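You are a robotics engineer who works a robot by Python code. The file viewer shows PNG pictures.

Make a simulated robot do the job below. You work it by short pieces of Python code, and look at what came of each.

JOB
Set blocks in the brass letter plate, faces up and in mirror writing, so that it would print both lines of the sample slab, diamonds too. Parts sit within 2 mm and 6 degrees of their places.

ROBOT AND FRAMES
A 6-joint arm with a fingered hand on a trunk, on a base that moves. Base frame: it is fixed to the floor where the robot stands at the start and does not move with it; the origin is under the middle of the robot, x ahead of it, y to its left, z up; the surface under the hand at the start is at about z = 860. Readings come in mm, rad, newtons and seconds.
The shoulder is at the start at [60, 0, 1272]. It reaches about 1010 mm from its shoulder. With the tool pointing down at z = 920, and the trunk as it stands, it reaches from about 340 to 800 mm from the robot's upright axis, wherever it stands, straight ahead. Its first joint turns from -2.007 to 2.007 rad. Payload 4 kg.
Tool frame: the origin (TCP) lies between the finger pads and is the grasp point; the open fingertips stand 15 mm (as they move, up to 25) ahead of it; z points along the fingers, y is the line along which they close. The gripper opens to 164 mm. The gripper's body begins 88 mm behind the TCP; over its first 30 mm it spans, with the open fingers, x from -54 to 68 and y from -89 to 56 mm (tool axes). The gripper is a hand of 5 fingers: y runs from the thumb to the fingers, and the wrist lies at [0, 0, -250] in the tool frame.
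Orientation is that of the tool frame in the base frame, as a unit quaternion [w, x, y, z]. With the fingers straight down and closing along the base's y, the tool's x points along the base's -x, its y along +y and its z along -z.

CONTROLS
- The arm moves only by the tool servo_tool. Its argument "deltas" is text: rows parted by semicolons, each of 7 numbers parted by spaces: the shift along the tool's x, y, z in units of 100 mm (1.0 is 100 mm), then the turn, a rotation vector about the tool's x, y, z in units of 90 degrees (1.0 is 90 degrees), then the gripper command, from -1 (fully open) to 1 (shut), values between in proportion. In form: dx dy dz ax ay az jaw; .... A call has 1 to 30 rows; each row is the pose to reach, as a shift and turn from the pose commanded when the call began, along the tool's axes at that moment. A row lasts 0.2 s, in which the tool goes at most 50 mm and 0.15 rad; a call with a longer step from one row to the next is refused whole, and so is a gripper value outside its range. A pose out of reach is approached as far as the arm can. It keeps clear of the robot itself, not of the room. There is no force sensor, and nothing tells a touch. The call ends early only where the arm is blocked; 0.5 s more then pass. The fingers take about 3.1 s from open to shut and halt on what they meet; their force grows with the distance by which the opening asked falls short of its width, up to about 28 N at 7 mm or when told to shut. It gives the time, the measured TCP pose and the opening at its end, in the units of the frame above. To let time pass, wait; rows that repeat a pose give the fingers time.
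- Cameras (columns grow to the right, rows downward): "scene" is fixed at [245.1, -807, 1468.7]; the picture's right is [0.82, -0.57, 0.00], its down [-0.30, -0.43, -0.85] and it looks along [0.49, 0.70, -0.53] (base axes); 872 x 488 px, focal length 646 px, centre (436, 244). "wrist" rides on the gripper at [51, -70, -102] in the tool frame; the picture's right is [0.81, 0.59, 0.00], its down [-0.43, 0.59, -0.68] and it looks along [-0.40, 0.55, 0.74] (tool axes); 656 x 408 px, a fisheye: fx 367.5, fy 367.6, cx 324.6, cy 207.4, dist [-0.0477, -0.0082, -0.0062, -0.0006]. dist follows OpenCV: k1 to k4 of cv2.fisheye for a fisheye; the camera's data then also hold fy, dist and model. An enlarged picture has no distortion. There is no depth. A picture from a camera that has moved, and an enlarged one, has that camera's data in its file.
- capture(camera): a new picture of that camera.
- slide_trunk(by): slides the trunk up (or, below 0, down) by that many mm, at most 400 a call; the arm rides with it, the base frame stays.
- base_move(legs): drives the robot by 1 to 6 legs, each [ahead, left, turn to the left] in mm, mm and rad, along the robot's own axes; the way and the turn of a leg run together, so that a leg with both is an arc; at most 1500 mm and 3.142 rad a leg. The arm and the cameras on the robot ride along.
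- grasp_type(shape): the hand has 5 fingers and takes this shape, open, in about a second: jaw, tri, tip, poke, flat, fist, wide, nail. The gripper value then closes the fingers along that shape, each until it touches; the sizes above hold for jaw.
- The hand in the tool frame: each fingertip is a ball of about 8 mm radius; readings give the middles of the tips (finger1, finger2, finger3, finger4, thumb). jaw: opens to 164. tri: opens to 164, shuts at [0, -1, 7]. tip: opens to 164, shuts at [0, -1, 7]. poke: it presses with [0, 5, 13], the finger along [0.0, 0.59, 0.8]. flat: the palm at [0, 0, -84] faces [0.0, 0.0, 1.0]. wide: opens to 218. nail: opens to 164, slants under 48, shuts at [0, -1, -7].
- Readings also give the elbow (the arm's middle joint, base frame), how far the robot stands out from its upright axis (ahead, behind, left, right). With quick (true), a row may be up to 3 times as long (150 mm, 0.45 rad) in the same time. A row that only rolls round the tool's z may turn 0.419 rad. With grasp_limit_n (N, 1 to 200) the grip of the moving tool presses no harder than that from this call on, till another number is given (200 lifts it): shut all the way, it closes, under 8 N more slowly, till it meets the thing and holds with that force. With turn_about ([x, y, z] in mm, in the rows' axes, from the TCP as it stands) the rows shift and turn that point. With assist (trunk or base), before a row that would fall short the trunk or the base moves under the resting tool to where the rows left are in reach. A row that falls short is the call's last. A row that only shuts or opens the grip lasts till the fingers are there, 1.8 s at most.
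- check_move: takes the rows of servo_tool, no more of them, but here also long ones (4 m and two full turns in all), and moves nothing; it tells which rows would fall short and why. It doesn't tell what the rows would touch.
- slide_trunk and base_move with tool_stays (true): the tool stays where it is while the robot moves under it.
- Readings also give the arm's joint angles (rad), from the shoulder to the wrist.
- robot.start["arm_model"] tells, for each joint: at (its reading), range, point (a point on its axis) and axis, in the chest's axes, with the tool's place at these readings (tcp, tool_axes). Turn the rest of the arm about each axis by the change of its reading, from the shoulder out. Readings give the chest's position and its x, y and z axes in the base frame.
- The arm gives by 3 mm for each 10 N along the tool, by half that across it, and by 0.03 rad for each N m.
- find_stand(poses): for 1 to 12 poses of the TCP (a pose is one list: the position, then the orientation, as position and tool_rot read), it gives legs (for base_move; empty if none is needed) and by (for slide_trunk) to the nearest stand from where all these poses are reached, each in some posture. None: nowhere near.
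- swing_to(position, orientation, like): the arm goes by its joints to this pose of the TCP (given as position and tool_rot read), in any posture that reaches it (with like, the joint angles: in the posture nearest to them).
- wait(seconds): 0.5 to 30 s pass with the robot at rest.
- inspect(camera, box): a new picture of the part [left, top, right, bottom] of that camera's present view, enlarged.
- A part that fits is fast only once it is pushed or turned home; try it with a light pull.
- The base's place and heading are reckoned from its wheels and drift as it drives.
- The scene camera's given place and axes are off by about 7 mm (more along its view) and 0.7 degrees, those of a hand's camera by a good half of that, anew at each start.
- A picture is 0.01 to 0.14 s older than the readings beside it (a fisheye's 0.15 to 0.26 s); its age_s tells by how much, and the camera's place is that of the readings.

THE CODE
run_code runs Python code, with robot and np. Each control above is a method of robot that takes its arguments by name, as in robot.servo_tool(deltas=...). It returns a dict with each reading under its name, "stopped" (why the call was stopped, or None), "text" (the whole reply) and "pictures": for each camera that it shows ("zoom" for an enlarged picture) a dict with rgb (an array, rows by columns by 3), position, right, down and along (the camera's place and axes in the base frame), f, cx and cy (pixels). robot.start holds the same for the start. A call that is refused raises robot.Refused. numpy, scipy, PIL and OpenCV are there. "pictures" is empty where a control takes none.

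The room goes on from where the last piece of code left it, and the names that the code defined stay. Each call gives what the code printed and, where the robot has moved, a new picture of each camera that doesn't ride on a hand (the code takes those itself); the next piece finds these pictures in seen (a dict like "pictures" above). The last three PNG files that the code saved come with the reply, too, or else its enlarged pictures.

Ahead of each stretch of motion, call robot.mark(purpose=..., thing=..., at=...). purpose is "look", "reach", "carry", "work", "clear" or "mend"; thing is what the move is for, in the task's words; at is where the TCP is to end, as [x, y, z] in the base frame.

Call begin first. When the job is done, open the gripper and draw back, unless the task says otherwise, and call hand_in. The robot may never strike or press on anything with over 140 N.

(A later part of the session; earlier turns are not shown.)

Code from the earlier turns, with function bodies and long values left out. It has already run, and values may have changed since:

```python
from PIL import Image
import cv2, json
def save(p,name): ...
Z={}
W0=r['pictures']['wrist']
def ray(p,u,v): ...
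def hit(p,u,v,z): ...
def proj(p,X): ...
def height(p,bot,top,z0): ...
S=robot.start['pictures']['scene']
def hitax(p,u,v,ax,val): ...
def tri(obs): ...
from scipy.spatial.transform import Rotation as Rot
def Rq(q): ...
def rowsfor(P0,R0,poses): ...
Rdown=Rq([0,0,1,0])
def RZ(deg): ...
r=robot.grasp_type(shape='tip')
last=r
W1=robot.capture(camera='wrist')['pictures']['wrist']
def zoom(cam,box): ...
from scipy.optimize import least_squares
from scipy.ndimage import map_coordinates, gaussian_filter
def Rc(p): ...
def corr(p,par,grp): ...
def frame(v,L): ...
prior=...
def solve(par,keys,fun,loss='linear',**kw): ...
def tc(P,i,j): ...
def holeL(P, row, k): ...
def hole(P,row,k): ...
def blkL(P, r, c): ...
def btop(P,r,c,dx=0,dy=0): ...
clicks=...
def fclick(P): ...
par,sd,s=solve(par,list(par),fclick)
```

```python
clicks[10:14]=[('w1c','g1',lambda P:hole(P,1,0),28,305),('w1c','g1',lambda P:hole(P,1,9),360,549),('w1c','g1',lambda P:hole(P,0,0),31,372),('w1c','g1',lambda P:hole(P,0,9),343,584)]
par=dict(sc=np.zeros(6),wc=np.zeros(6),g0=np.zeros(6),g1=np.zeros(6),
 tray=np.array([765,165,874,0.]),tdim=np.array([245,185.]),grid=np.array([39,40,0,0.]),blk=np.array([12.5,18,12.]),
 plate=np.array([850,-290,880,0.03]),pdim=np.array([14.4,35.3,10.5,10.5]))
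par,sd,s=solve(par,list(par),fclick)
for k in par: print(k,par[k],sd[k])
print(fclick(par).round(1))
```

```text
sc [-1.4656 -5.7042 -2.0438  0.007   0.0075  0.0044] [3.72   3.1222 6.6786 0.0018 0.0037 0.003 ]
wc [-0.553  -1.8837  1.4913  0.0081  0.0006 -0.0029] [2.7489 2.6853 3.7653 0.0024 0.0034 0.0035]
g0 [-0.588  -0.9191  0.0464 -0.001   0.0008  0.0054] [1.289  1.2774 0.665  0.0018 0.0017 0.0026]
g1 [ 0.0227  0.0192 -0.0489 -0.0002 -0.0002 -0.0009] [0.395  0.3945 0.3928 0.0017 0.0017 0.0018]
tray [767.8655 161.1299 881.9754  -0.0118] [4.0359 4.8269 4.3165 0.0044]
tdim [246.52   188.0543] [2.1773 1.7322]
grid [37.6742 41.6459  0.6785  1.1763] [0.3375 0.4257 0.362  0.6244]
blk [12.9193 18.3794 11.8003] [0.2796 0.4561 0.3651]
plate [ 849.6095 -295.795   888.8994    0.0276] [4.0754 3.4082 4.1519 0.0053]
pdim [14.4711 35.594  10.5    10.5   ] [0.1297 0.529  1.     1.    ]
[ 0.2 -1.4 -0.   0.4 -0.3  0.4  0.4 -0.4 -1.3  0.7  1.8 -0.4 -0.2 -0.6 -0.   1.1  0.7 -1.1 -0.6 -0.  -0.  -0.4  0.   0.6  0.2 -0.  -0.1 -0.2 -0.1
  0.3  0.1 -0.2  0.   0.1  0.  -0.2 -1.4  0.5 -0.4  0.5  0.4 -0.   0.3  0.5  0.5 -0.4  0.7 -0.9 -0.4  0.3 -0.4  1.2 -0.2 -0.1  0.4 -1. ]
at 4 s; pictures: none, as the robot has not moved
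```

```python
from PIL import ImageDraw
def box_edges(camL,half,sil=True):
    # camL: camera in box frame (centre origin); returns list of (a,b) in unit coords
    vis={(ax,s):(s*camL[ax]>half[ax]) for ax in range(3) for s in(-1,1)}
    E=[]
    for ax in range(3):
        o=[i for i in range(3) if i!=ax]
        for s0 in(-1,1):
            for s1 in(-1,1):
                n=vis[(o[0],s0)]+vis[(o[1],s1)]
                if n==1 or (n==2 and not sil):
                    a=np.zeros(3);a[o[0]]=s0;a[o[1]]=s1;b=a.copy();a[ax]=-1;b[ax]=1;E.append((a,b))
    return E
def gray(p,kind='lum'):
    key='_'+kind
    if key not in p:
        a=p['rgb'].astype(float)
        g={'lum':a.mean(2),'blue':a[...,2],'red':a[...,0],'green':a[...,1]}[kind]
        p[key]=gaussian_filter(g,0.7)
    return p[key]
def search(img,uv,n,R,pol,thr):
    # pol=+1: brighter inside (n points outward)
    t=np.arange(-R-1,R+1.01,0.25); tang=np.stack([-n[:,1],n[:,0]],1)
    prof=0
    for o in(-1.5,0,1.5):
        pts=uv[:,None,:]+t[None,:,None]*n[:,None,:]+o*tang[:,None,:]
        prof=prof+map_coordinates(img,[pts[...,1],pts[...,0]],order=1,mode='nearest')/3
    g=-(prof[:,8:]-prof[:,:-8])/2; tt=t[4:-4]
    g=g*pol if pol else np.abs(g)
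    i=g.argmax(1); gm=g.max(1)
    w=np.clip(g-0.6*gm[:,None],0,None)*(np.abs(tt[None]-tt[i][:,None])<3)
    off=(w*tt).sum(1)/(w.sum(1)+1e-9)
    H,Wd=img.shape
    ok=(gm>thr)&(i>0)&(i<len(tt)-1)&(uv[:,0]>R+2)&(uv[:,0]<Wd-R-3)&(uv[:,1]>R+2)&(uv[:,1]<H-R-3)
    return uv+off[:,None]*n,ok
def normals(q,X,Xt,Xc):
    uv=proj(q,X); t=proj(q,Xt)-uv; t/=np.linalg.norm(t,axis=1)[:,None]
    n=np.stack([-t[:,1],t[:,0]],1); n*=np.sign(((uv-proj(q,Xc))*n).sum(1))[:,None]
    return uv,n
def blockpts(P,A): # A: r,c,ux,uy,uz
    L=np.stack([(A[:,1]-2.5)*P['grid'][0]+P['grid'][2]+A[:,2]*P['blk'][0]/2,(1.5-A[:,0])*P['grid'][1]+P['grid'][3]+A[:,3]*P['blk'][1]/2,(A[:,4]+1)*P['blk'][2]/2],1)
    return frame(P['tray'],L)
def holepts(P,A): # row,k,ux,uy
    L=np.stack([(0.5-A[:,0])*P['pdim'][1]+A[:,2]*P['pdim'][2]/2,(A[:,1]-4.5)*P['pdim'][0]+A[:,3]*P['pdim'][3]/2,0*A[:,0]],1)
    return frame(P['plate'],L)
def meas_blocks(p,g,P,R=4,ids=None,ns=4):
    q=corr(p,P,g);A=[];At=[];Ac=[]
    for r in range(4):
        for c in range(6):
            if ids is not None and (r,c) not in ids: continue
            C=blockpts(P,np.array([[r,c,0,0,0.]]))[0]
            camL=Rot.from_euler('z',-P['tray'][3]).apply(q['position']-C)
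            for a,b in box_edges(camL,P['blk']/2):
                for t in np.linspace(.2,.8,ns):
                    A.append([r,c,*(a+(b-a)*t)]);At.append([r,c,*(a+(b-a)*(t+.01))]);Ac.append([r,c,0,0,0])
    A,At,Ac=map(np.array,(A,At,Ac))
    uv,n=normals(q,blockpts(P,A),blockpts(P,At),blockpts(P,Ac))
    m,ok=search(gray(p,'blue'),uv,n,R,1,4)
    return dict(p=p,g=g,f=blockpts,A=A[ok],m=m[ok],n=n[ok])
def meas_holes(p,g,P,R=4,ids=None,ns=3):
    q=corr(p,P,g);A=[];At=[];Ac=[]
    for r in range(2):
        for k in range(10):
            if ids is not None and (r,k) not in ids: continue
            for a,b in [((-1,-1),(1,-1)),((1,-1),(1,1)),((1,1),(-1,1)),((-1,1),(-1,-1))]:
                a=np.array(a,float);b=np.array(b,float)
                for t in np.linspace(.25,.75,ns):
                    A.append([r,k,*(a+(b-a)*t)]);At.append([r,k,*(a+(b-a)*(t+.01))]);Ac.append([r,k,0,0])
    A,At,Ac=map(np.array,(A,At,Ac))
    uv,n=normals(q,holepts(P,A),holepts(P,At),holepts(P,Ac))
    m,ok=search(gray(p,'red'),uv,n,R,-1,8)
    return dict(p=p,g=g,f=holepts,A=A[ok],m=m[ok],n=n[ok])
def eres(P,M): return ((proj(corr(M['p'],P,M['g']),M['f'](P,M['A']))-M['m'])*M['n']).sum(1)
def overlay(M,P,name,sc=1):
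    im=Image.fromarray(M['p']['rgb']); im=im.resize((im.width*sc,im.height*sc),Image.BICUBIC); d=ImageDraw.Draw(im)
    for u,v in (M['m']+.5)*sc: d.ellipse([u-1,v-1,u+1,v+1],fill=(255,0,0))
    for u,v in (proj(corr(M['p'],P,M['g']),M['f'](P,M['A']))+.5)*sc: d.ellipse([u-1,v-1,u+1,v+1],fill=(0,255,0))
    im.save(name)
views=[('t1','s','b'),('t2','s','b'),('tray','s','b'),('w0','g0','b'),('w1a','g1','b'),('w1b','g1','b'),('p1','s','h'),('p2','s','h'),('plate','s','h'),('w1c','g1','h')]
def bundle(par,views,Rs=(6,3,3)):
    for R in Rs:
        Ms=[(meas_blocks if k=='b' else meas_holes)(Z[n],g,par,R) for n,g,k in views]
        par,sd,s=solve(par,[k for k in par if k!='tdim'],lambda P:np.concatenate([eres(P,M)/0.8 for M in Ms]),loss='c',w=0.5)
    return par,sd,Ms
par,sd,Ms=bundle(par,views)
for k in par: print(k,par[k],sd[k])
for M,v in zip(Ms,views): e=eres(par,M);print(v,len(e),np.median(np.abs(e)).round(2),np.median(e).round(2))
overlay(Ms[0],par,'a.png');overlay(Ms[5],par,'b.png');overlay(Ms[7],par,'c.png')
```

```text
sc [ 0.0185 -7.1642 -0.442   0.0066  0.0064  0.0069] [3.3844 2.767  5.8579 0.0005 0.0033 0.0021]
wc [-0.0219 -2.4142  1.2617  0.0057 -0.0004 -0.0011] [2.6902 2.6353 3.6832 0.0015 0.0028 0.003 ]
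g0 [-1.6045 -0.4645 -0.3488 -0.      0.0019  0.0018] [1.0642 0.9621 0.5917 0.0016 0.0015 0.0019]
g1 [ 0.0514 -0.0004  0.0753 -0.0008 -0.0015 -0.0004] [0.3937 0.3931 0.3806 0.0015 0.0015 0.0017]
tray [2873.7895  556.7526  884.6563   -0.0135] [2.3467 5.0024 3.9153 0.0039]
tdim [246.52   188.0543] [246.52   188.0543]
grid [   37.5645    41.5398 -2100.5301  -425.1022] [0.2693 0.2937 2.3792 4.9863]
blk [13.3307 17.692  12.1242] [0.1008 0.1366 0.0945]
plate [ 849.3731 -295.403   889.7695    0.024 ] [3.6443 3.3134 3.8604 0.0039]
pdim [14.4374 35.556  13.5337 10.7489] [0.1026 0.2617 0.1117 0.0884]
('t1', 's', 'b') 496 0.25 0.01
('t2', 's', 'b') 455 0.27 0.01
('tray', 's', 'b') 653 0.2 -0.02
('w0', 'g0', 'b') 830 0.36 -0.27
('w1a', 'g1', 'b') 475 0.3 -0.15
('w1b', 'g1', 'b') 452 0.25 -0.12
('p1', 's', 'h') 172 0.17 -0.17
('p2', 's', 'h') 132 0.21 -0.21
('plate', 's', 'h') 240 0.31 0.3
('w1c', 'g1', 'h') 240 0.47 0.47
at 4 s; pictures: a.png, b.png, c.png
```

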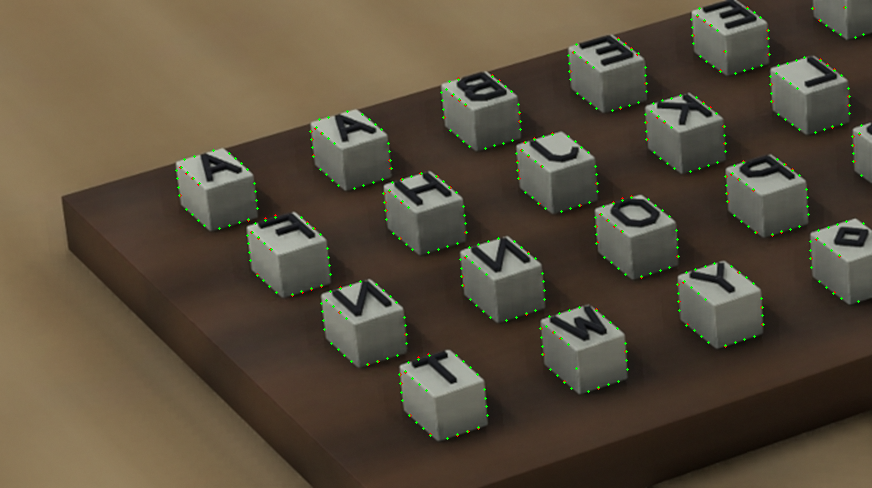

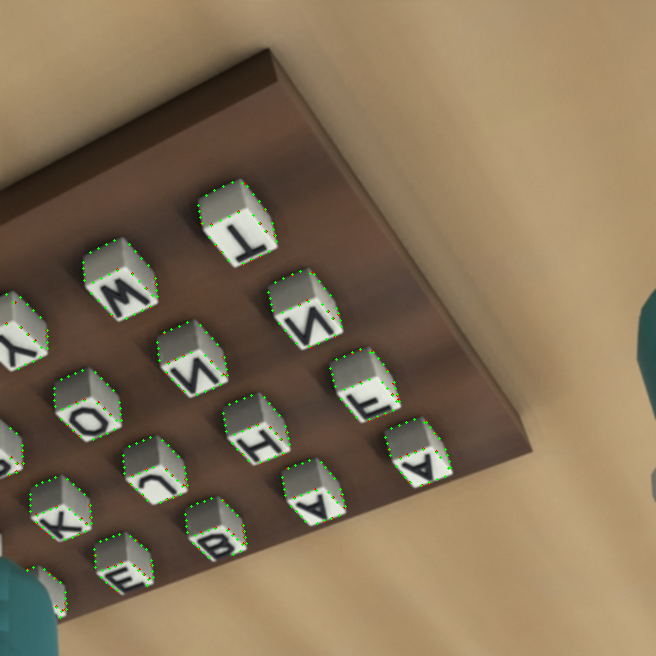

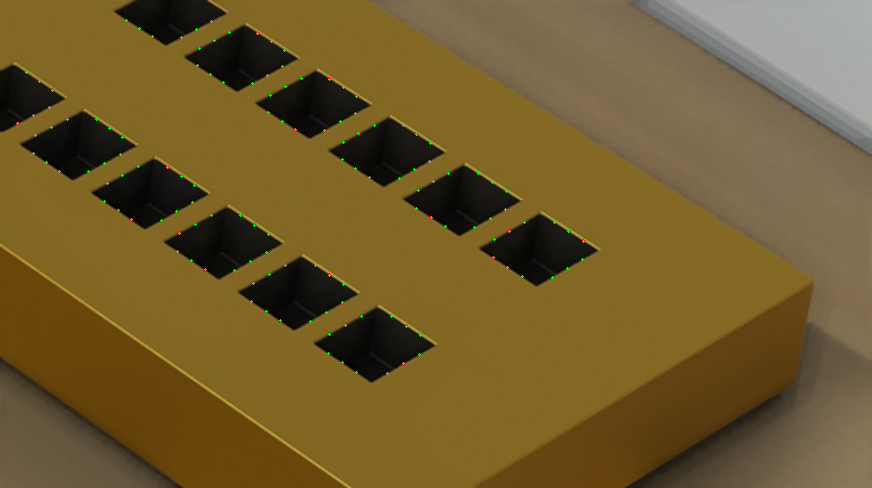

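```python
C=blockpts(par,np.array([[1.5,2.5,0,0,-1]]))[0]
par['tray']=np.array([*C,par['tray'][3]]); par['grid']=np.array([*par['grid'][:2],0,0])
prior['grid']=(par['grid'].copy(),np.array([10,10,1e-3,1e-3]))
print(par['tray'], btop(par,0,5), btop(par,3,5), btop(par,3,0))
cs=lambda n:corr(Z[n],par,'s')
Sc=corr(S,par,'s');W1c=corr(W1,par,'g1');W0c=corr(W0,par,'g0')
print(height(cs('tray'),(259,455),(257,421),870),height(cs('plate'),(551,464),(555,416),870))
zt=870
for uv in [(163,199),(260,343),(355,480),(371,146),(600,299),(871,484)]: print(uv,hit(Sc,*uv,zt))
for uv in [(0,463),(303,655)]: print(hit(corr(Z['w1a'],par,'g1'),*uv,zt))
for uv in [(0,437),(335,650)]: print(hit(corr(Z['w1c'],par,'g1'),*uv,zt))
print('floor',hit(cs('b'),0,418,0),hit(cs('b'),225,335,0),hit(cs('b'),380,474,0))
# room corner as the crossing of two vertical planes
def vline(p,uvs):
    d=np.mean([ray(p,*uv)[:2]/np.linalg.norm(ray(p,*uv)[:2]) for uv in uvs],0); return p['position'][:2],d
Z['w1d']=zoom('wrist',[330,300,510,408]); save(Z['w1d'],'a.png')
Z['sd']=zoom('scene',[240,0,340,170]); save(Z['sd'],'b.png')
o1,d1=vline(cs('a'),[(213,35),(234,235)]);o2,d2=vline(W1c,[(426,355),(432,400)]);o3,d3=vline(W0c,[(378,315),(384,400)])
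for o,d in[(o2,d2),(o3,d3)]:
    t=np.linalg.solve(np.stack([d1,-d],1),o-o1);print(o1+t[0]*d1)
```

```text
[767.6968 160.1264 884.6563  -0.0135] [862.443  221.1591 896.7804] [860.7559  96.551  896.7804] [672.9506  99.0937 896.7804]
(array([642.346,  66.248, 870.   ]), array([642.8482,  66.0196, 884.5896])) (array([ 809.062 , -390.4363,  870.    ]), array([ 808.3667, -389.4953,  889.0635]))
(163, 199) [474.6039 474.6183 870.    ]
(260, 343) [458.4302 -69.5831 870.    ]
(355, 480) [ 452.4188 -357.2794  870.    ]
(371, 146) [960.2511 464.9767 870.    ]
(600, 299) [ 936.6336 -282.041   870.    ]
(871, 484) [ 918.0231 -698.0537  870.    ]
[955.7619  74.4434 870.    ]
[960.3208 249.182  870.    ]
[ 950.2556 -388.7456  870.    ]
[ 958.366  -222.5168  870.    ]
floor [ -31.6997 1001.0576    0.    ] [362.1598 981.3777   0.    ] [491.5988 472.6731   0.    ]
[943.751 895.433]
[977.9766 978.931 ]
at 4 s; pictures: a.png, b.png
```

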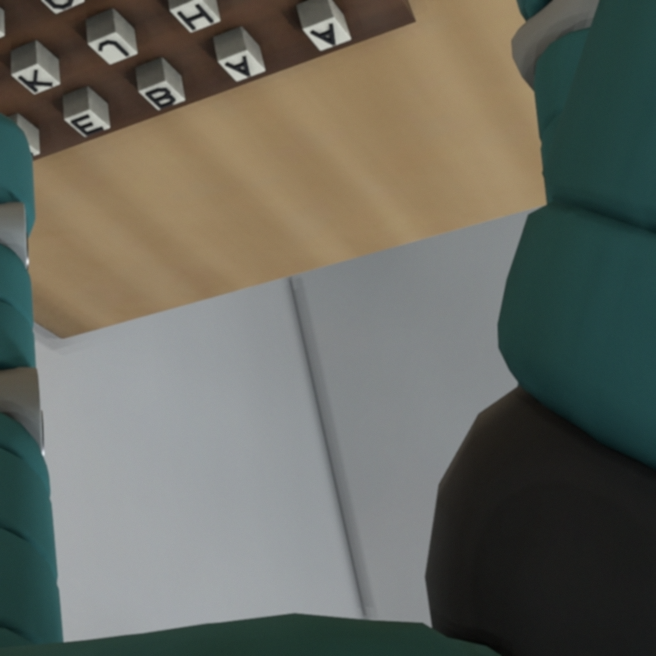

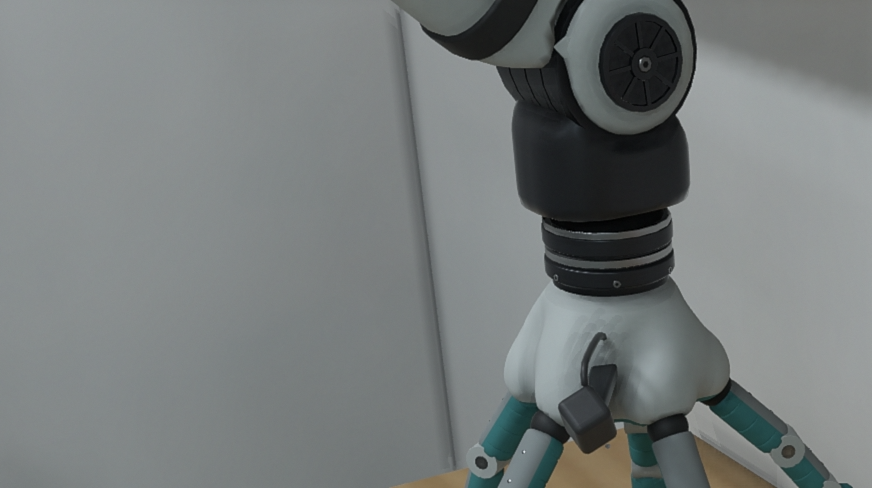

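```python
cmd=dict(P=np.array([640.7,-57.0,1046.8]),R=Rq([0.0,0.0018,1.0,-0.0007]),w=164.)
LOG=[]
def jawv(w): return float(np.clip(1-2*w/164,-1,1))
def send(poses,**kw):
    global last
    txt=rowsfor(cmd['P'],cmd['R'],[(P,R,jawv(w)) for P,R,w in poses])
    r=robot.servo_tool(deltas=txt,**kw); last=r
    cmd['P'],cmd['R'],cmd['w']=np.array(poses[-1][0],float),poses[-1][1],poses[-1][2]
    dP=np.array(r['position'])-cmd['P']; dR=(Rq(r['tool_rot'])*cmd['R'].inv()).as_rotvec()
    LOG.append((cmd['P'].copy(),cmd['R'],dP,dR,r))
    print('t',r['clock'],'pos',r['position'],'dP',dP.round(1),'dR',dR.round(4),'w',r['gripper_width'],'stopped',r['stopped'])
    return r
def smooth(t): return t*t*(3-2*t)
def line(P1,R1=None,w1=None,n=None,start=None,v=35):
    P0,R0,w0=start or (cmd['P'],cmd['R'],cmd['w'])
    R1=R0 if R1 is None else R1; w1=w0 if w1 is None else w1
    P1=np.array(P1,float); rv=(R1*R0.inv()).as_rotvec()
    if n is None: n=int(max(2,np.ceil(1.5*np.linalg.norm(P1-P0)/v),np.ceil(1.5*np.linalg.norm(rv)/.14)))
    return [(P0+(P1-P0)*smooth(t),Rot.from_rotvec(rv*smooth(t))*R0,w0+(w1-w0)*t) for t in np.arange(1,n+1)/n]
Rtray=lambda: Rot.from_euler('z',par['tray'][3])*Rdown
B=btop(par,1,2); T=B+[0,0,55]
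robot.mark(purpose='reach',thing='block J',at=T.tolist())
r=send(line(T,Rtray(),32,n=13))
print(r['text'])
W2=robot.capture(camera='wrist')['pictures']['wrist']; save(W2,'w.png')
uv=proj(Sc,T)[0]
Z['s2']=zoom('scene',[uv[0]-90,uv[1]-70,uv[0]+90,uv[1]+35]); save(Z['s2'],'a.png')
```

```text
t 7.4 pos [748.4, 180.9, 950.8] dP [-0.8 -0.2 -1. ] dR [-0.002   0.      0.0015] w 35.8 stopped None
clock: 7.4
position: [748.4, 180.9, 950.8]
tool_rot: [0.0, 0.006, 1.0, -0.001]
gripper_width: 35.8
shape: tip
fingertips: [[113.1, -36.9, -11.0], [15.5, 20.4, 5.9], [-15.0, 21.4, 5.8], [-113.4, -37.4, -11.0], [0.7, -22.6, 6.0]]
joint angles: [-0.433, 0.782, 0.0, 1.435, 0.002, 0.925, -1.129]
elbow: [430.2, 31.2, 1413.8]
joints allow a turn about the tool's z of: [4.014, -1.745]
trunk travel left (down, up): [-720.0, 270.0]
robot x, y, heading: [122.2, -81.8, -0.002]
stands out: [752.0, 338.0, 324.0, 319.0]
chest position: [123.1, -78.6, 1190.9]
chest axes: [[1.0, -0.003, -0.0019], [0.003, 1.0, -0.0019], [0.0019, 0.0018, 1.0]]
at 7 s; pictures: scene, w.png, a.png
```

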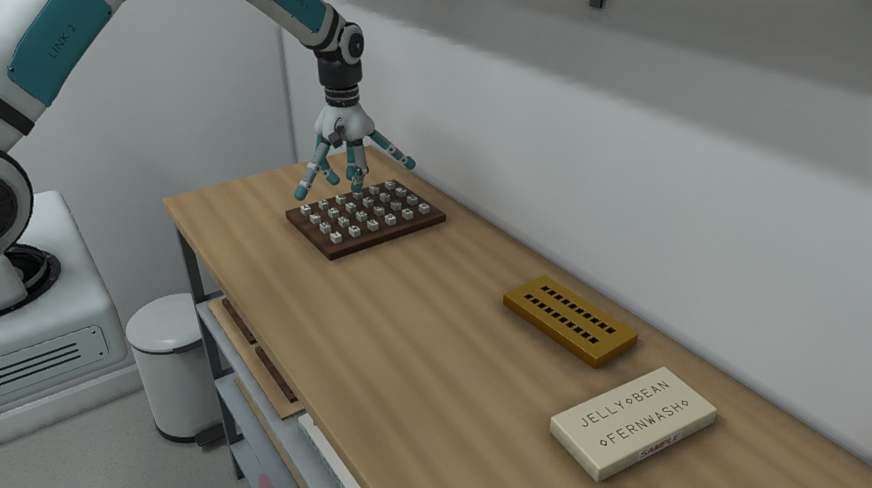

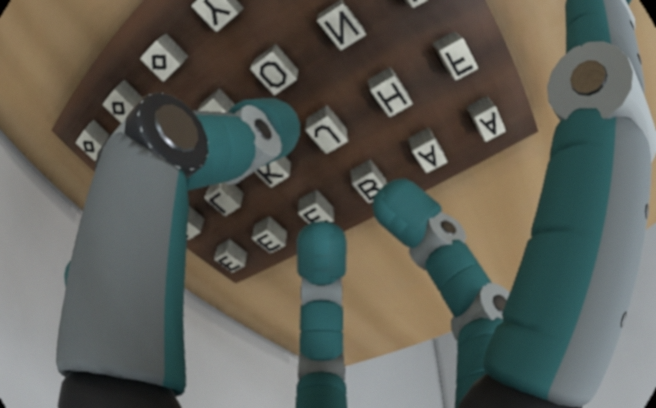

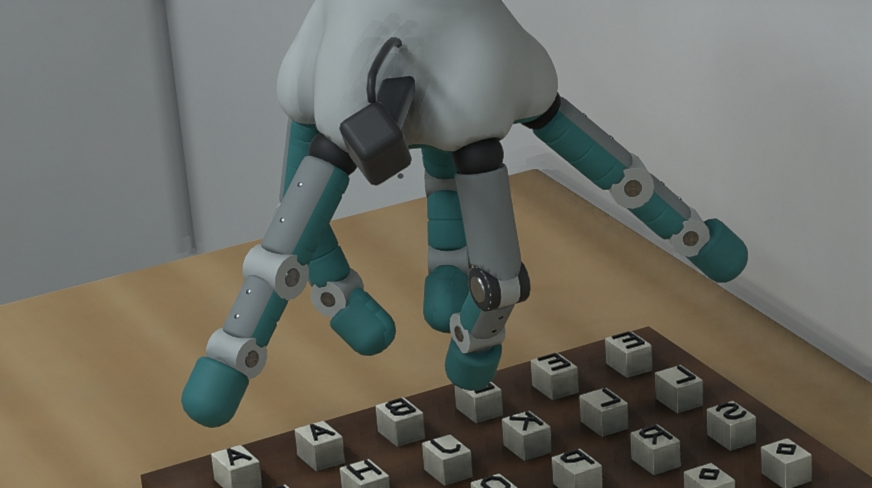

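```python
R2=last
Z['w2a']=zoom('wrist',[225,70,445,290]); save(Z['w2a'],'a.png')
Z['w2b']=zoom('wrist',[300,0,540,200]); Z['w2c']=zoom('wrist',[50,0,310,200]);Z['w2d']=zoom('wrist',[180,130,400,290])
Z['s2a']=zoom('scene',[290,140,400,205]); save(Z['s2a'],'b.png')
Z['s2b']=zoom('scene',[340,130,440,195]); save(Z['s2b'],'c.png')
def newgrp(g): par[g]=np.zeros(6); prior[g]=(np.zeros(6),np.array([.4,.4,.4,.0015,.0015,.0015]))
newgrp('g2')
views+= [('w2a','g2','b'),('w2b','g2','b'),('w2c','g2','b'),('w2d','g2','b')]
q=corr(Z['w2a'],par,'g2'); print(proj(q,btop(par,1,2)))
print(proj(q,np.array(R2['position'])+Rq(R2['tool_rot']).apply(R2['fingertips'])))
print(proj(corr(Z['s2a'],par,'s'),np.array(R2['position'])+Rq(R2['tool_rot']).apply(R2['fingertips'])))
print(proj(corr(Z['s2b'],par,'s'),np.array(R2['position'])+Rq(R2['tool_rot']).apply(R2['fingertips'])))
```

```text
[[295.4525 205.3629]]
[[1451.4398 -646.9897]
 [ 469.9553  419.5949]
 [ 301.5641  508.5239]
 [-456.5419  638.4237]
 [ 198.6095  266.9301]]
[[100.4653 433.8348]
 [370.2566 305.8847]
 [475.9299 273.9655]
 [925.4013 198.6881]
 [505.0405 353.1326]]
[[-237.3347  508.9348]
 [  32.4566  380.9847]
 [ 138.1299  349.0655]
 [ 587.6013  273.7881]
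 [ 167.2405  428.2326]]
at 7 s; pictures: a.png, b.png, c.png
```

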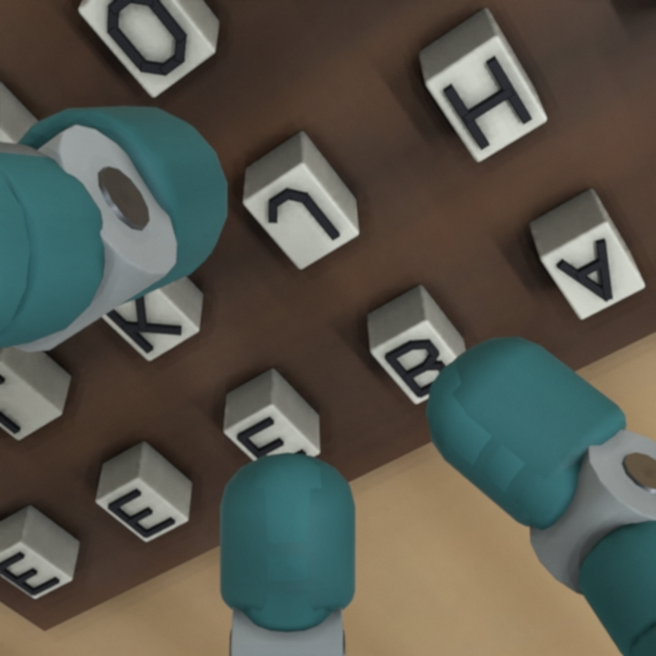

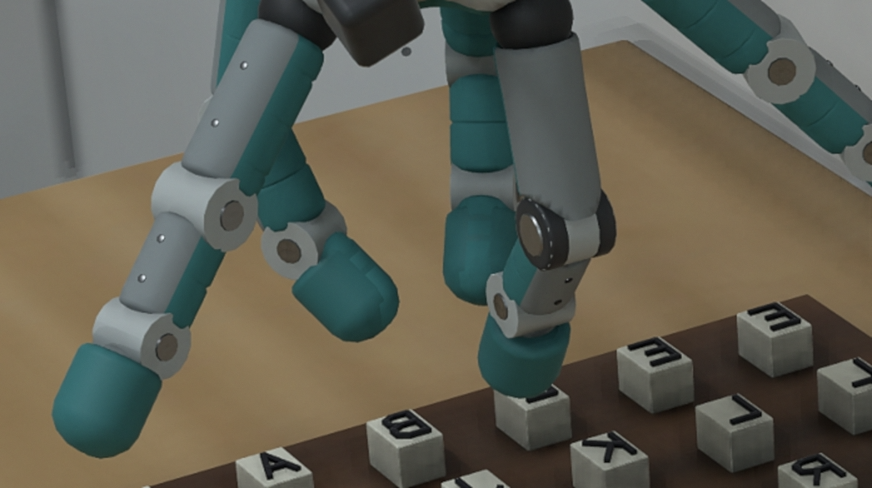

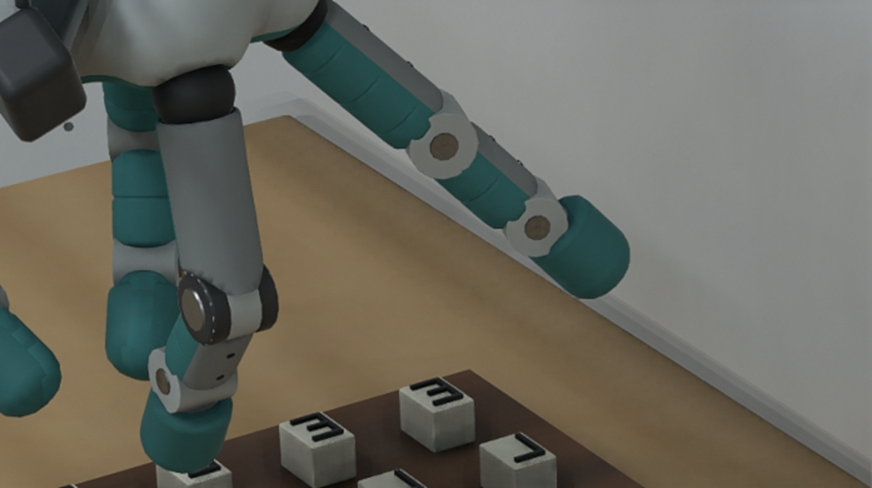

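```python
r=robot.wait(seconds=0.5); print(r['text']); R2=r
print({k:(v if k!='pictures' else None) for k,v in robot.capture(camera='wrist').items()})
W2b=robot.capture(camera='wrist')['pictures']['wrist']; print(W2b['position'],W2['position'],Z['w2a']['position'])
def tealmask(p):
    a=gaussian_filter(p['rgb'].astype(float),(0.8,0.8,0)); 
    return ((a[...,1]+a[...,2])/2-a[...,0])/(a.sum(2)/3+15)
for n,f in [('w2a','a.png'),('s2a','b.png')]:
    Image.fromarray(np.uint8(np.clip(tealmask(Z[n])*300+60,0,255))).save(f)
```

```text
clock: 7.9
position: [749.1, 180.3, 951.9]
tool_rot: [0.0, 0.006, 1.0, 0.0]
gripper_width: 32.4
shape: tip
fingertips: [[109.7, -36.2, -9.0], [12.0, 16.6, 4.7], [-12.4, 16.0, 5.4], [-109.5, -35.9, -9.2], [0.2, -19.7, 3.9]]
joint angles: [-0.433, 0.78, 0.0, 1.435, 0.002, 0.927, -1.131]
elbow: [430.2, 31.2, 1413.8]
trunk travel left (down, up): [-720.0, 270.0]
robot x, y, heading: [122.2, -81.8, -0.002]
stands out: [750.0, 338.0, 322.0, 319.0]
chest position: [123.1, -78.7, 1190.9]
chest axes: [[1.0, -0.003, -0.0018], [0.003, 1.0, -0.0018], [0.0018, 0.0018, 1.0]]
{'stopped': None, 'text': 'taken', 'taken': '', 'pictures': None}
[ 696.9  110.7 1053.7] [ 696.1  109.7 1052.8] [ 696.1  109.7 1052.8]
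at 8 s; pictures: scene, a.png, b.png
```

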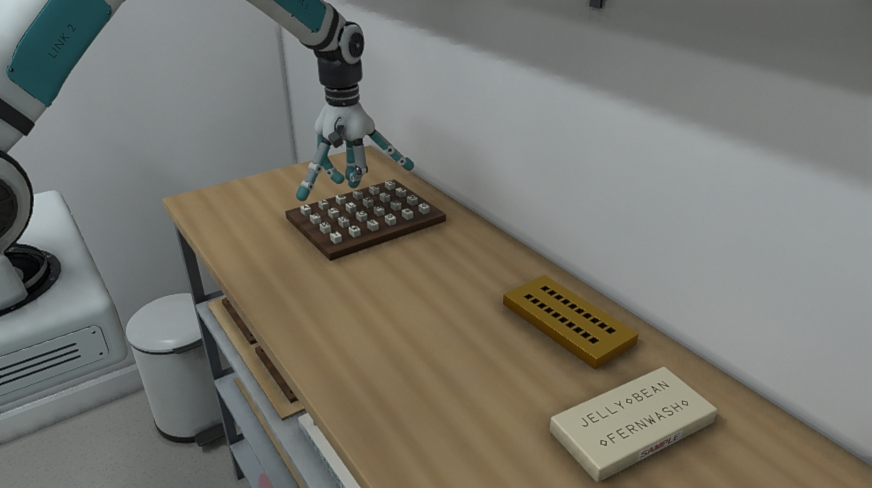

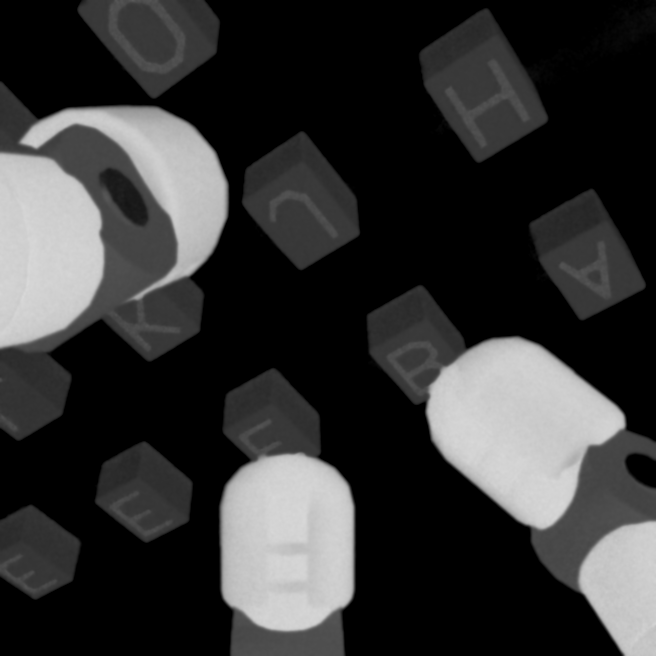

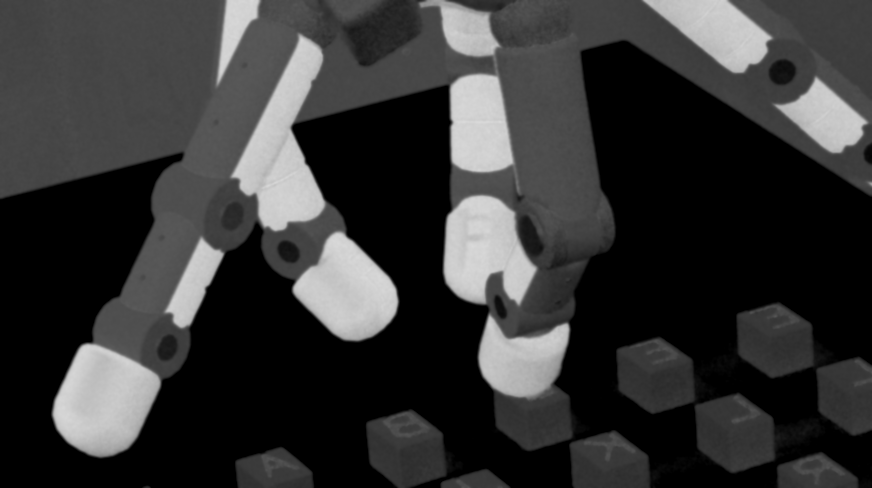

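```python
old=Z['w2a']
Z['w2a']=zoom('wrist',[225,70,445,290])
Z['w2b']=zoom('wrist',[300,0,540,200]); Z['w2c']=zoom('wrist',[50,0,310,200]);Z['w2d']=zoom('wrist',[180,130,400,290])
Z['s2a']=zoom('scene',[290,140,400,205]); Z['s2b']=zoom('scene',[340,130,440,195])
a=gray(old)[0:170,400:570].astype(np.float32);b=gray(Z['w2a'])[0:170,400:570].astype(np.float32)
print('shift px',cv2.phaseCorrelate(a,b,cv2.createHanningWindow((170,170),cv2.CV_32F)),Z['w2a']['f'])
par,sd,Ms=bundle(par,views,Rs=(20,10,4,3))
for k in par: print(k,par[k],sd[k])
for M,v in zip(Ms,views): e=eres(par,M);print(v,len(e),np.median(np.abs(e)).round(2),np.median(e).round(2))
def drawtips(p,g,R,name):
    q=corr(p,par,g); im=Image.fromarray(p['rgb']); d=ImageDraw.Draw(im)
    X=np.array(R['position'])+Rq(R['tool_rot']).apply(R['fingertips'])
    for x,(u,v) in zip(X,proj(q,X)):
        rr=8*q['f']/((x-q['position'])@q['along']); d.ellipse([u-rr,v-rr,u+rr,v+rr],outline=(255,0,0))
    im.save(name)
drawtips(Z['w2a'],'g2',R2,'a.png');drawtips(Z['s2a'],'s',R2,'b.png');drawtips(Z['s2b'],'s',R2,'c.png')
```

```text
shift px ((0.010376228151542932, -6.274099137898276), 0.9851990373634998) 996.2
sc [  1.4693  -5.73   -10.8729   0.0065   0.0063   0.0064] [2.9426 2.6685 3.8668 0.0004 0.0018 0.0011]
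wc [ 0.3496 -1.4277  3.599   0.0051  0.0006 -0.0015] [2.6226 2.6003 3.5594 0.0011 0.0018 0.0018]
g0 [-3.4732  0.7883  0.0715  0.0001  0.0012  0.0014] [0.6305 0.6979 0.5204 0.0014 0.0013 0.0013]
g1 [ 0.1743  0.1406 -0.125  -0.0018 -0.0016 -0.0008] [0.3687 0.3711 0.3065 0.0012 0.0012 0.0012]
tray [771.7406 167.1839 878.9991  -0.0129] [2.9216 3.0768 3.1262 0.002 ]
tdim [246.52   188.0543] [246.52   188.0543]
grid [38.1883 42.1977 -0.     -0.    ] [0.0763 0.0854 0.001  0.001 ]
blk [13.5527 18.0013 12.3061] [0.0378 0.0493 0.0427]
plate [ 854.883  -295.809   884.3835    0.0246] [2.8413 3.0224 3.1301 0.0021]
pdim [14.6703 36.1465 13.7572 10.9219] [0.0321 0.0951 0.0634 0.0514]
g2 [-0.0392 -0.1635  0.0573  0.0006  0.0004  0.0004] [0.3773 0.3786 0.3137 0.0011 0.0011 0.0011]
('t1', 's', 'b') 496 0.25 0.01
('t2', 's', 'b') 455 0.26 -0.0
('tray', 's', 'b') 653 0.21 -0.02
('w0', 'g0', 'b') 829 0.35 -0.27
('w1a', 'g1', 'b') 475 0.3 -0.14
('w1b', 'g1', 'b') 452 0.27 -0.12
('p1', 's', 'h') 172 0.18 -0.17
('p2', 's', 'h') 132 0.21 -0.21
('plate', 's', 'h') 240 0.31 0.3
('w1c', 'g1', 'h') 240 0.47 0.47
('w2a', 'g2', 'b') 239 0.39 -0.09
('w2b', 'g2', 'b') 265 0.27 -0.06
('w2c', 'g2', 'b') 285 0.41 -0.25
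('w2d', 'g2', 'b') 191 0.43 -0.14
at 8 s; pictures: a.png, b.png, c.png
```

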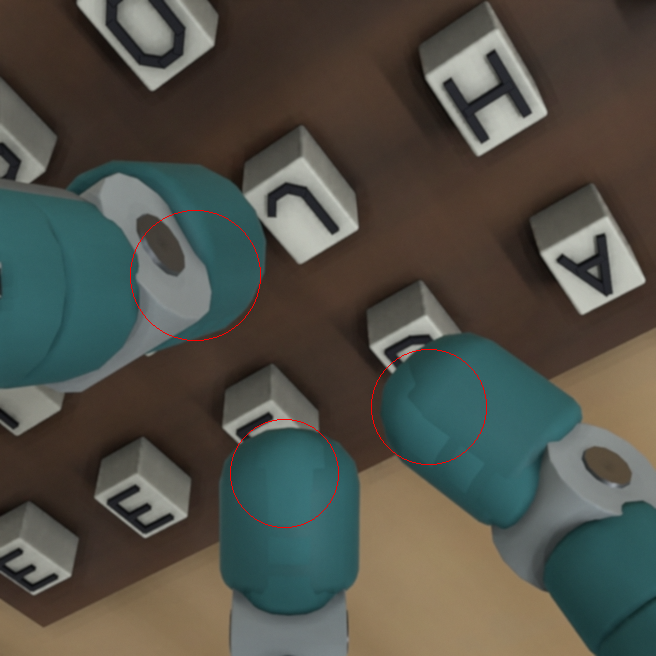

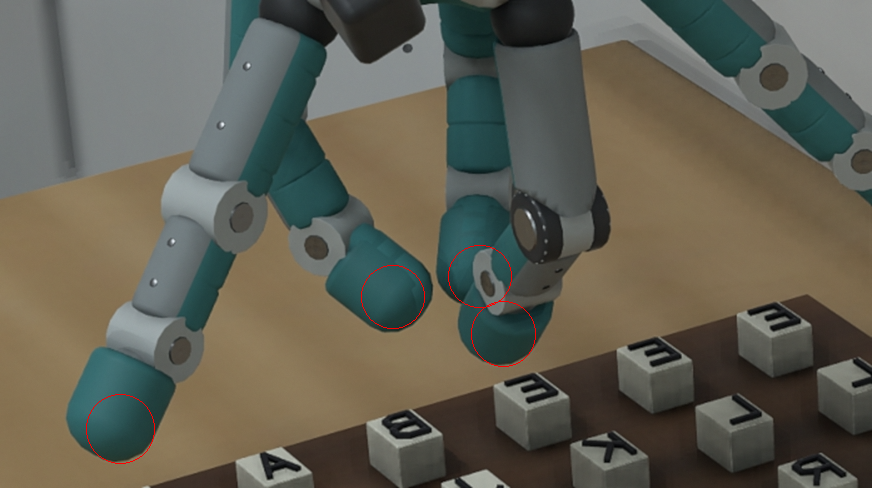

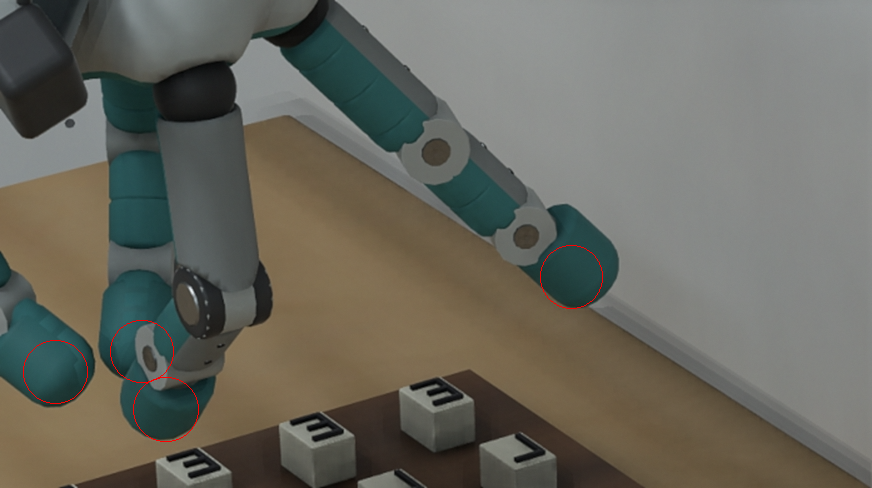

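```python
def totool(X,R): return Rq(R['tool_rot']).inv().apply(np.array(X)-np.array(R['position']))
qs=corr(Z['s2a'],par,'s');qw=corr(Z['w2a'],par,'g2')
for nm,a,b in [('f2 dip',(316,247),(607,466)),('th dip',(487,281),(161,243))]:
    X,e=tri([(qs,*a),(qw,*b)]);t=totool(X,R2);print(nm,t,e,'radial',t[:2]@[.588,.809])
# thumb pins on plane x=+9 ; finger1 pins
def hitplane(q,uv,R,n,d):
    o=totool(q['position'],R); v=Rq(R['tool_rot']).inv().apply(ray(q,*uv)); n=np.array(n); return o+v*(d-o@n)/(v@n)
n1=np.array([-.309,-.951,0]);r1=np.array([.951,-.309,0])
for uv in [(180,349),(241,218)]:
    t=hitplane(qs,uv,R2,n1,9);print('f1',t@r1,t[2])
save(W2b,'w.png'); save(Z['w2c'],'c.png')
print(totool(qw['position'],R2))
```

```text
f2 dip [ 30.4024  22.1392 -12.4957] [1.1816 1.1816] radial 35.78721440763063
th dip [ 11.7817 -35.9079 -20.13  ] [0.0241 0.0241] radial -22.121904761015873
f1 102.06103176117934 -26.927974562376903
f1 79.23602569691516 -51.858643322780836
[ 50.8688 -69.0612 -98.2406]
at 8 s; pictures: w.png, c.png
```

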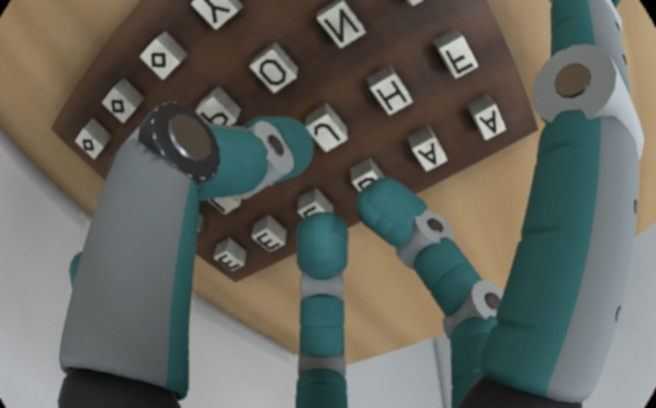

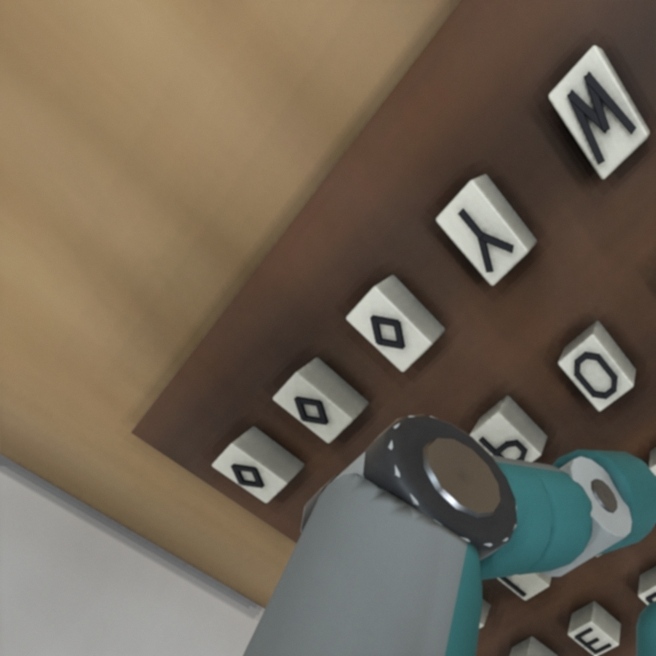

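```python
AZ=np.radians([-18,54,126,198,270])
def finger_axes(i,slant):
    rad=np.array([np.cos(AZ[i]),np.sin(AZ[i]),0]); lat=np.array([-rad[1],rad[0],0])
    ax=-np.sin(slant)*rad+np.cos(slant)*np.array([0,0,1.]); return ax,lat,np.cross(ax,lat)
TM=[]
def meas_tip(n,g,R,gp,i,slant,angs,win=1.75):
    p=Z[n];q=corr(p,par,g);m=tealmask(p)>0.27
    Rt=Rq(R['tool_rot']);X=np.array(R['position'])+Rt.apply(R['fingertips'][i]);ax,_,_=finger_axes(i,slant)
    c=proj(q,X-2*Rt.apply(ax))[0];d=proj(q,X+Rt.apply(ax))[0]-c;a0=np.arctan2(d[1],d[0]);rr=8*q['f']/((X-q['position'])@q['along'])
    yy,xx=np.nonzero(m);k=np.hypot(xx-c[0],yy-c[1])<win*rr;xx,yy=xx[k],yy[k]
    sub=np.zeros(m.shape,np.uint8);sub[yy,xx]=1;nl,lab=cv2.connectedComponents(sub);l=np.bincount(lab[yy,xx]).argmax();k=lab[yy,xx]==l;xx,yy=xx[k],yy[k]
    out=[]
    for a in angs:
        e=np.array([np.cos(a0+np.radians(a)),np.sin(a0+np.radians(a))]);j=np.argmax(xx*e[0]+yy*e[1]);out.append((xx[j]+.3*e[0],yy[j]+.3*e[1],*e))
    TM.append(dict(n=n,g=g,R=R,gp=gp,i=i,slant=slant,L=np.array(out)))
A_=np.arange(-75,76,15)
s42,s34,s37=np.radians([42,34,-37])
meas_tip('w2a','g2',R2,'g2',1,s42,A_);meas_tip('w2a','g2',R2,'g2',2,s42,np.arange(-90,91,15));meas_tip('w2a','g2',R2,'g2',4,s34,np.arange(-45,61,15))
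meas_tip('s2a','s',R2,'g2',0,s37,A_);meas_tip('s2a','s',R2,'g2',1,s42,A_,1.45);meas_tip('s2b','s',R2,'g2',3,s37,A_);meas_tip('s2a','s',R2,'g2',4,s34,np.arange(-75,31,15),1.45)
par['tipv']=np.array([2.5,2.5,7.5,-1,0]);prior['tipv']=(par['tipv'].copy(),np.array([3,3,3,3,.7]))
par['thv']=np.zeros(5);prior['thv']=(np.zeros(5),np.array([1,1,1,1,.3]))
def tipres(P,T):
    q=corr(Z[T['n']],P,T['g']);R=T['R'];nz=P[T['gp']];Rt=Rot.from_rotvec(nz[3:])*Rq(R['tool_rot'])
    cam=np.array(R['position'])+Rq(R['tool_rot']).apply([51,-70,-102.])
    O=cam+nz[:3]-Rt.apply([51,-70,-102.])
    a1,a2,b,dl,eta=P['tipv']+(P['thv'] if T['i']==4 else 0)
    ax,lat,nr=[Rt.apply(v) for v in finger_axes(T['i'],T['slant'])]
    C=O+Rt.apply(R['fingertips'][T['i']])+dl*ax+eta*nr;L=T['L']
    nc=np.stack([L[:,2],L[:,3],-(L[:,2]*(L[:,0]-q['cx'])+L[:,3]*(L[:,1]-q['cy']))/q['f']],1);nc/=np.linalg.norm(nc,axis=1)[:,None]
    N=nc@np.stack([q['right'],q['down'],q['along']])
    return N@(C-q['position'])+np.hypot(a1*(N@lat),a2*(N@nr))+b
def bundle(par,views,Rs=(6,3,3)):
    for R in Rs:
        Ms=[(meas_blocks if k=='b' else meas_holes)(Z[n],g,par,R) for n,g,k in views]
        par,sd,s=solve(par,[k for k in par if k!='tdim'],lambda P:np.concatenate([eres(P,M)/0.8 for M in Ms]+[tipres(P,T)/0.6 for T in TM]),loss='c',w=0.6)
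    return par,sd,Ms
par,sd,Ms=bundle(par,views,Rs=(3,))
for k in par: print(k,par[k],sd[k])
for T in TM: print(T['n'],T['i'],tipres(par,T).round(2))
drawtips(Z['w2a'],'g2',R2,'a.png');drawtips(Z['s2a'],'s',R2,'b.png')
print(btop(par,1,2),totool(btop(par,1,2),R2))
```

```text
sc [ 2.5689 -2.924  -9.7565  0.0064  0.0057  0.006 ] [1.9107 0.7961 2.3669 0.0004 0.0016 0.001 ]
wc [-0.2717 -4.3331  4.5057  0.0051  0.0012 -0.0023] [0.3563 0.6759 1.3046 0.0011 0.0016 0.0016]
g0 [-3.3069  0.7363  0.0372  0.      0.0014  0.0011] [0.5764 0.6348 0.4935 0.0013 0.0012 0.0013]
g1 [ 0.2809  0.2443 -0.1641 -0.0018 -0.0016 -0.0011] [0.3581 0.3623 0.2979 0.0011 0.0011 0.0011]
tray [771.0635 165.5199 876.6014  -0.0121] [0.7709 1.1364 0.9139 0.0019]
tdim [246.52   188.0543] [246.52   188.0543]
grid [38.1504 42.1552 -0.     -0.    ] [0.0703 0.0785 0.001  0.001 ]
blk [13.5394 17.9832 12.2941] [0.0332 0.0434 0.0368]
plate [ 854.4745 -296.9474  882.0089    0.0255] [1.0234 1.3171 0.9307 0.0019]
pdim [14.655  36.1112 13.7473 10.911 ] [0.029  0.0839 0.0538 0.0436]
g2 [-0.1534 -0.2552  0.1247  0.0007  0.0007  0.0003] [0.3673 0.3704 0.3061 0.0011 0.001  0.0011]
tipv [ 2.0595  1.8293  8.0087  1.6741 -1.1448] [1.1331 1.1025 1.2948 1.1008 0.3392]
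thv [ 0.0881 -0.8311 -0.8097 -0.1491  0.0058] [0.8044 0.8308 0.6758 0.9048 0.2917]
w2a 1 [ 3.11  3.09  2.6   1.83  1.03  0.39 -0.13 -0.95 -1.92 -2.64 -3.14]
w2a 2 [-0.02  0.26  0.25  0.62  0.57  0.46  0.23  0.36  0.47  0.34  0.03 -0.04 -0.14]
w2a 4 [-3.71 -2.33 -0.99  0.18  1.34  2.01  2.53  2.69]
s2a 0 [ 0.4   0.42  0.63  0.47  0.14 -0.28  0.05  0.12 -0.08 -0.33 -0.37]
s2a 1 [-0.14 -0.06 -0.08 -0.22 -0.22 -0.58 -0.38 -0.3  -0.11 -0.02  0.11]
s2b 3 [-0.64 -0.75 -0.56 -0.64 -0.51 -0.41 -0.39 -0.42 -0.23 -0.07  0.2 ]
s2a 4 [ 0.75  0.66  0.24  0.07 -0.05  0.04 -0.09 -0.36]
[752.2457 186.8275 888.8955] [-3.0671  6.5648 63.0045]
at 8 s; pictures: a.png, b.png
```

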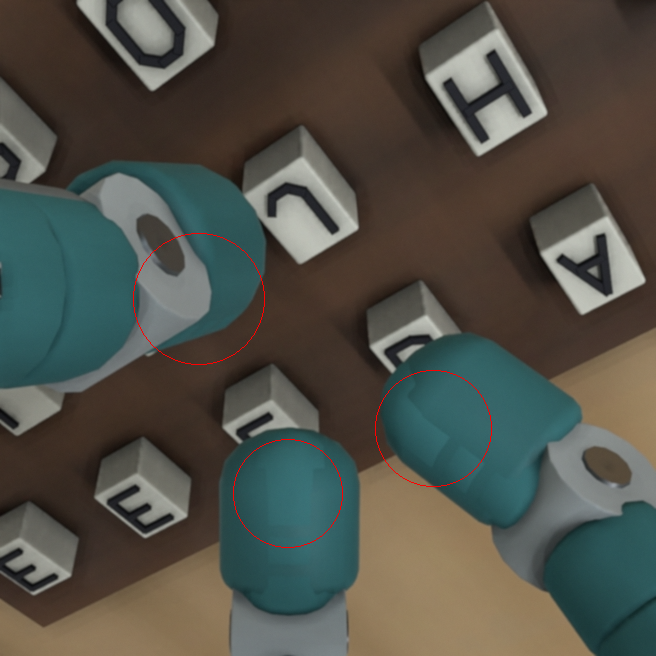

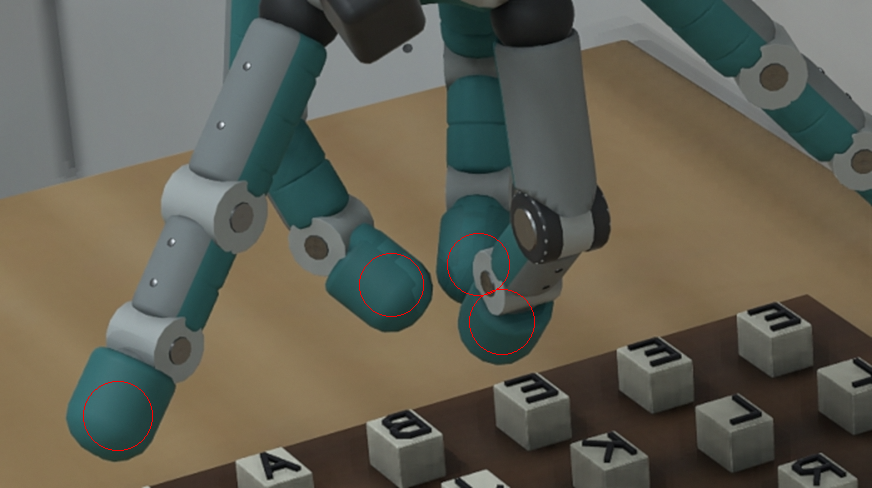

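```python
def rob(r,w=0.6): return np.sign(r)*np.sqrt(np.log1p(r**2))*w
def bundle(par,views,Rs=(6,3,3),extra=None):
    for R in Rs:
        Ms=[(meas_blocks if k=='b' else meas_holes)(Z[n],g,par,R) for n,g,k in views]
        par,sd,s=solve(par,[k for k in par if k!='tdim'],lambda P:np.concatenate([rob(eres(P,M)/0.8) for M in Ms]+[tipres(P,T)/0.8 for T in TM]+([extra(P)] if extra else [])))
    return par,sd,Ms
par,sd,Ms=bundle(par,views,Rs=(3,))
for k in par: print(k,par[k],sd[k])
for T in TM: print(T['n'],T['i'],tipres(par,T).round(2))
drawtips(Z['w2a'],'g2',R2,'a.png');drawtips(Z['s2a'],'s',R2,'b.png')
print(btop(par,1,2),totool(btop(par,1,2),R2))
```

```text
sc [ 2.5583 -4.2627 -6.1196  0.0065  0.0054  0.0057] [1.8169 0.6588 2.067  0.0004 0.0015 0.001 ]
wc [-0.1864 -2.5855  6.4783  0.0052  0.0018 -0.0026] [0.2697 0.3787 0.7673 0.0011 0.0016 0.0015]
g0 [-3.1049  0.7262 -0.0401 -0.0001  0.0013  0.001 ] [0.567  0.6283 0.4918 0.0013 0.0012 0.0012]
g1 [ 0.3484  0.3791 -0.2053 -0.0018 -0.0017 -0.0012] [0.352  0.3574 0.2974 0.0011 0.0011 0.0011]
tray [772.2315 167.5865 876.5892  -0.0117] [0.5257 0.6859 0.6365 0.0018]
tdim [246.52   188.0543] [246.52   188.0543]
grid [38.1029 42.1061 -0.      0.    ] [0.0672 0.0751 0.001  0.001 ]
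blk [13.5229 17.9623 12.2784] [0.0325 0.0423 0.0362]
plate [ 855.7197 -294.2672  882.035     0.026 ] [0.849  0.9728 0.6573 0.0018]
pdim [14.6354 36.0695 13.7314 10.8964] [0.0278 0.0815 0.0532 0.0431]
g2 [-0.2366 -0.4004  0.189   0.0011  0.0011  0.0003] [0.3603 0.3651 0.3047 0.0011 0.001  0.0011]
tipv [ 2.0731  2.0258  7.8721  0.5807 -1.6658] [0.8195 0.7843 0.941  0.7965 0.2381]
thv [ 1.0751 -1.2951 -1.1878 -0.6286  0.091 ] [0.6773 0.7404 0.5907 0.824  0.2627]
w2a 1 [ 1.56  1.69  1.45  1.02  0.6   0.36  0.25 -0.16 -0.74 -1.16 -1.46]
w2a 2 [ 0.14  0.54  0.63  1.07  1.05  0.95  0.69  0.76  0.78  0.54  0.11 -0.1  -0.33]
w2a 4 [-1.83 -0.98 -0.3   0.12  0.49  0.39  0.2  -0.22]
s2a 0 [-0.    0.04  0.29  0.19 -0.07 -0.4   0.06  0.25  0.16 -0.    0.01]
s2a 1 [-1.36 -1.31 -1.28 -1.29 -1.1  -1.22 -0.69 -0.26  0.29  0.69  1.08]
s2b 3 [-0.51 -0.66 -0.54 -0.7  -0.64 -0.59 -0.57 -0.57 -0.33 -0.13  0.19]
s2a 4 [ 1.28  0.92  0.17 -0.05  0.05  0.31  0.25 -0.03]
[753.4277 188.8611 888.8676] [-4.2247  8.6124 63.0324]
at 8 s; pictures: a.png, b.png
```

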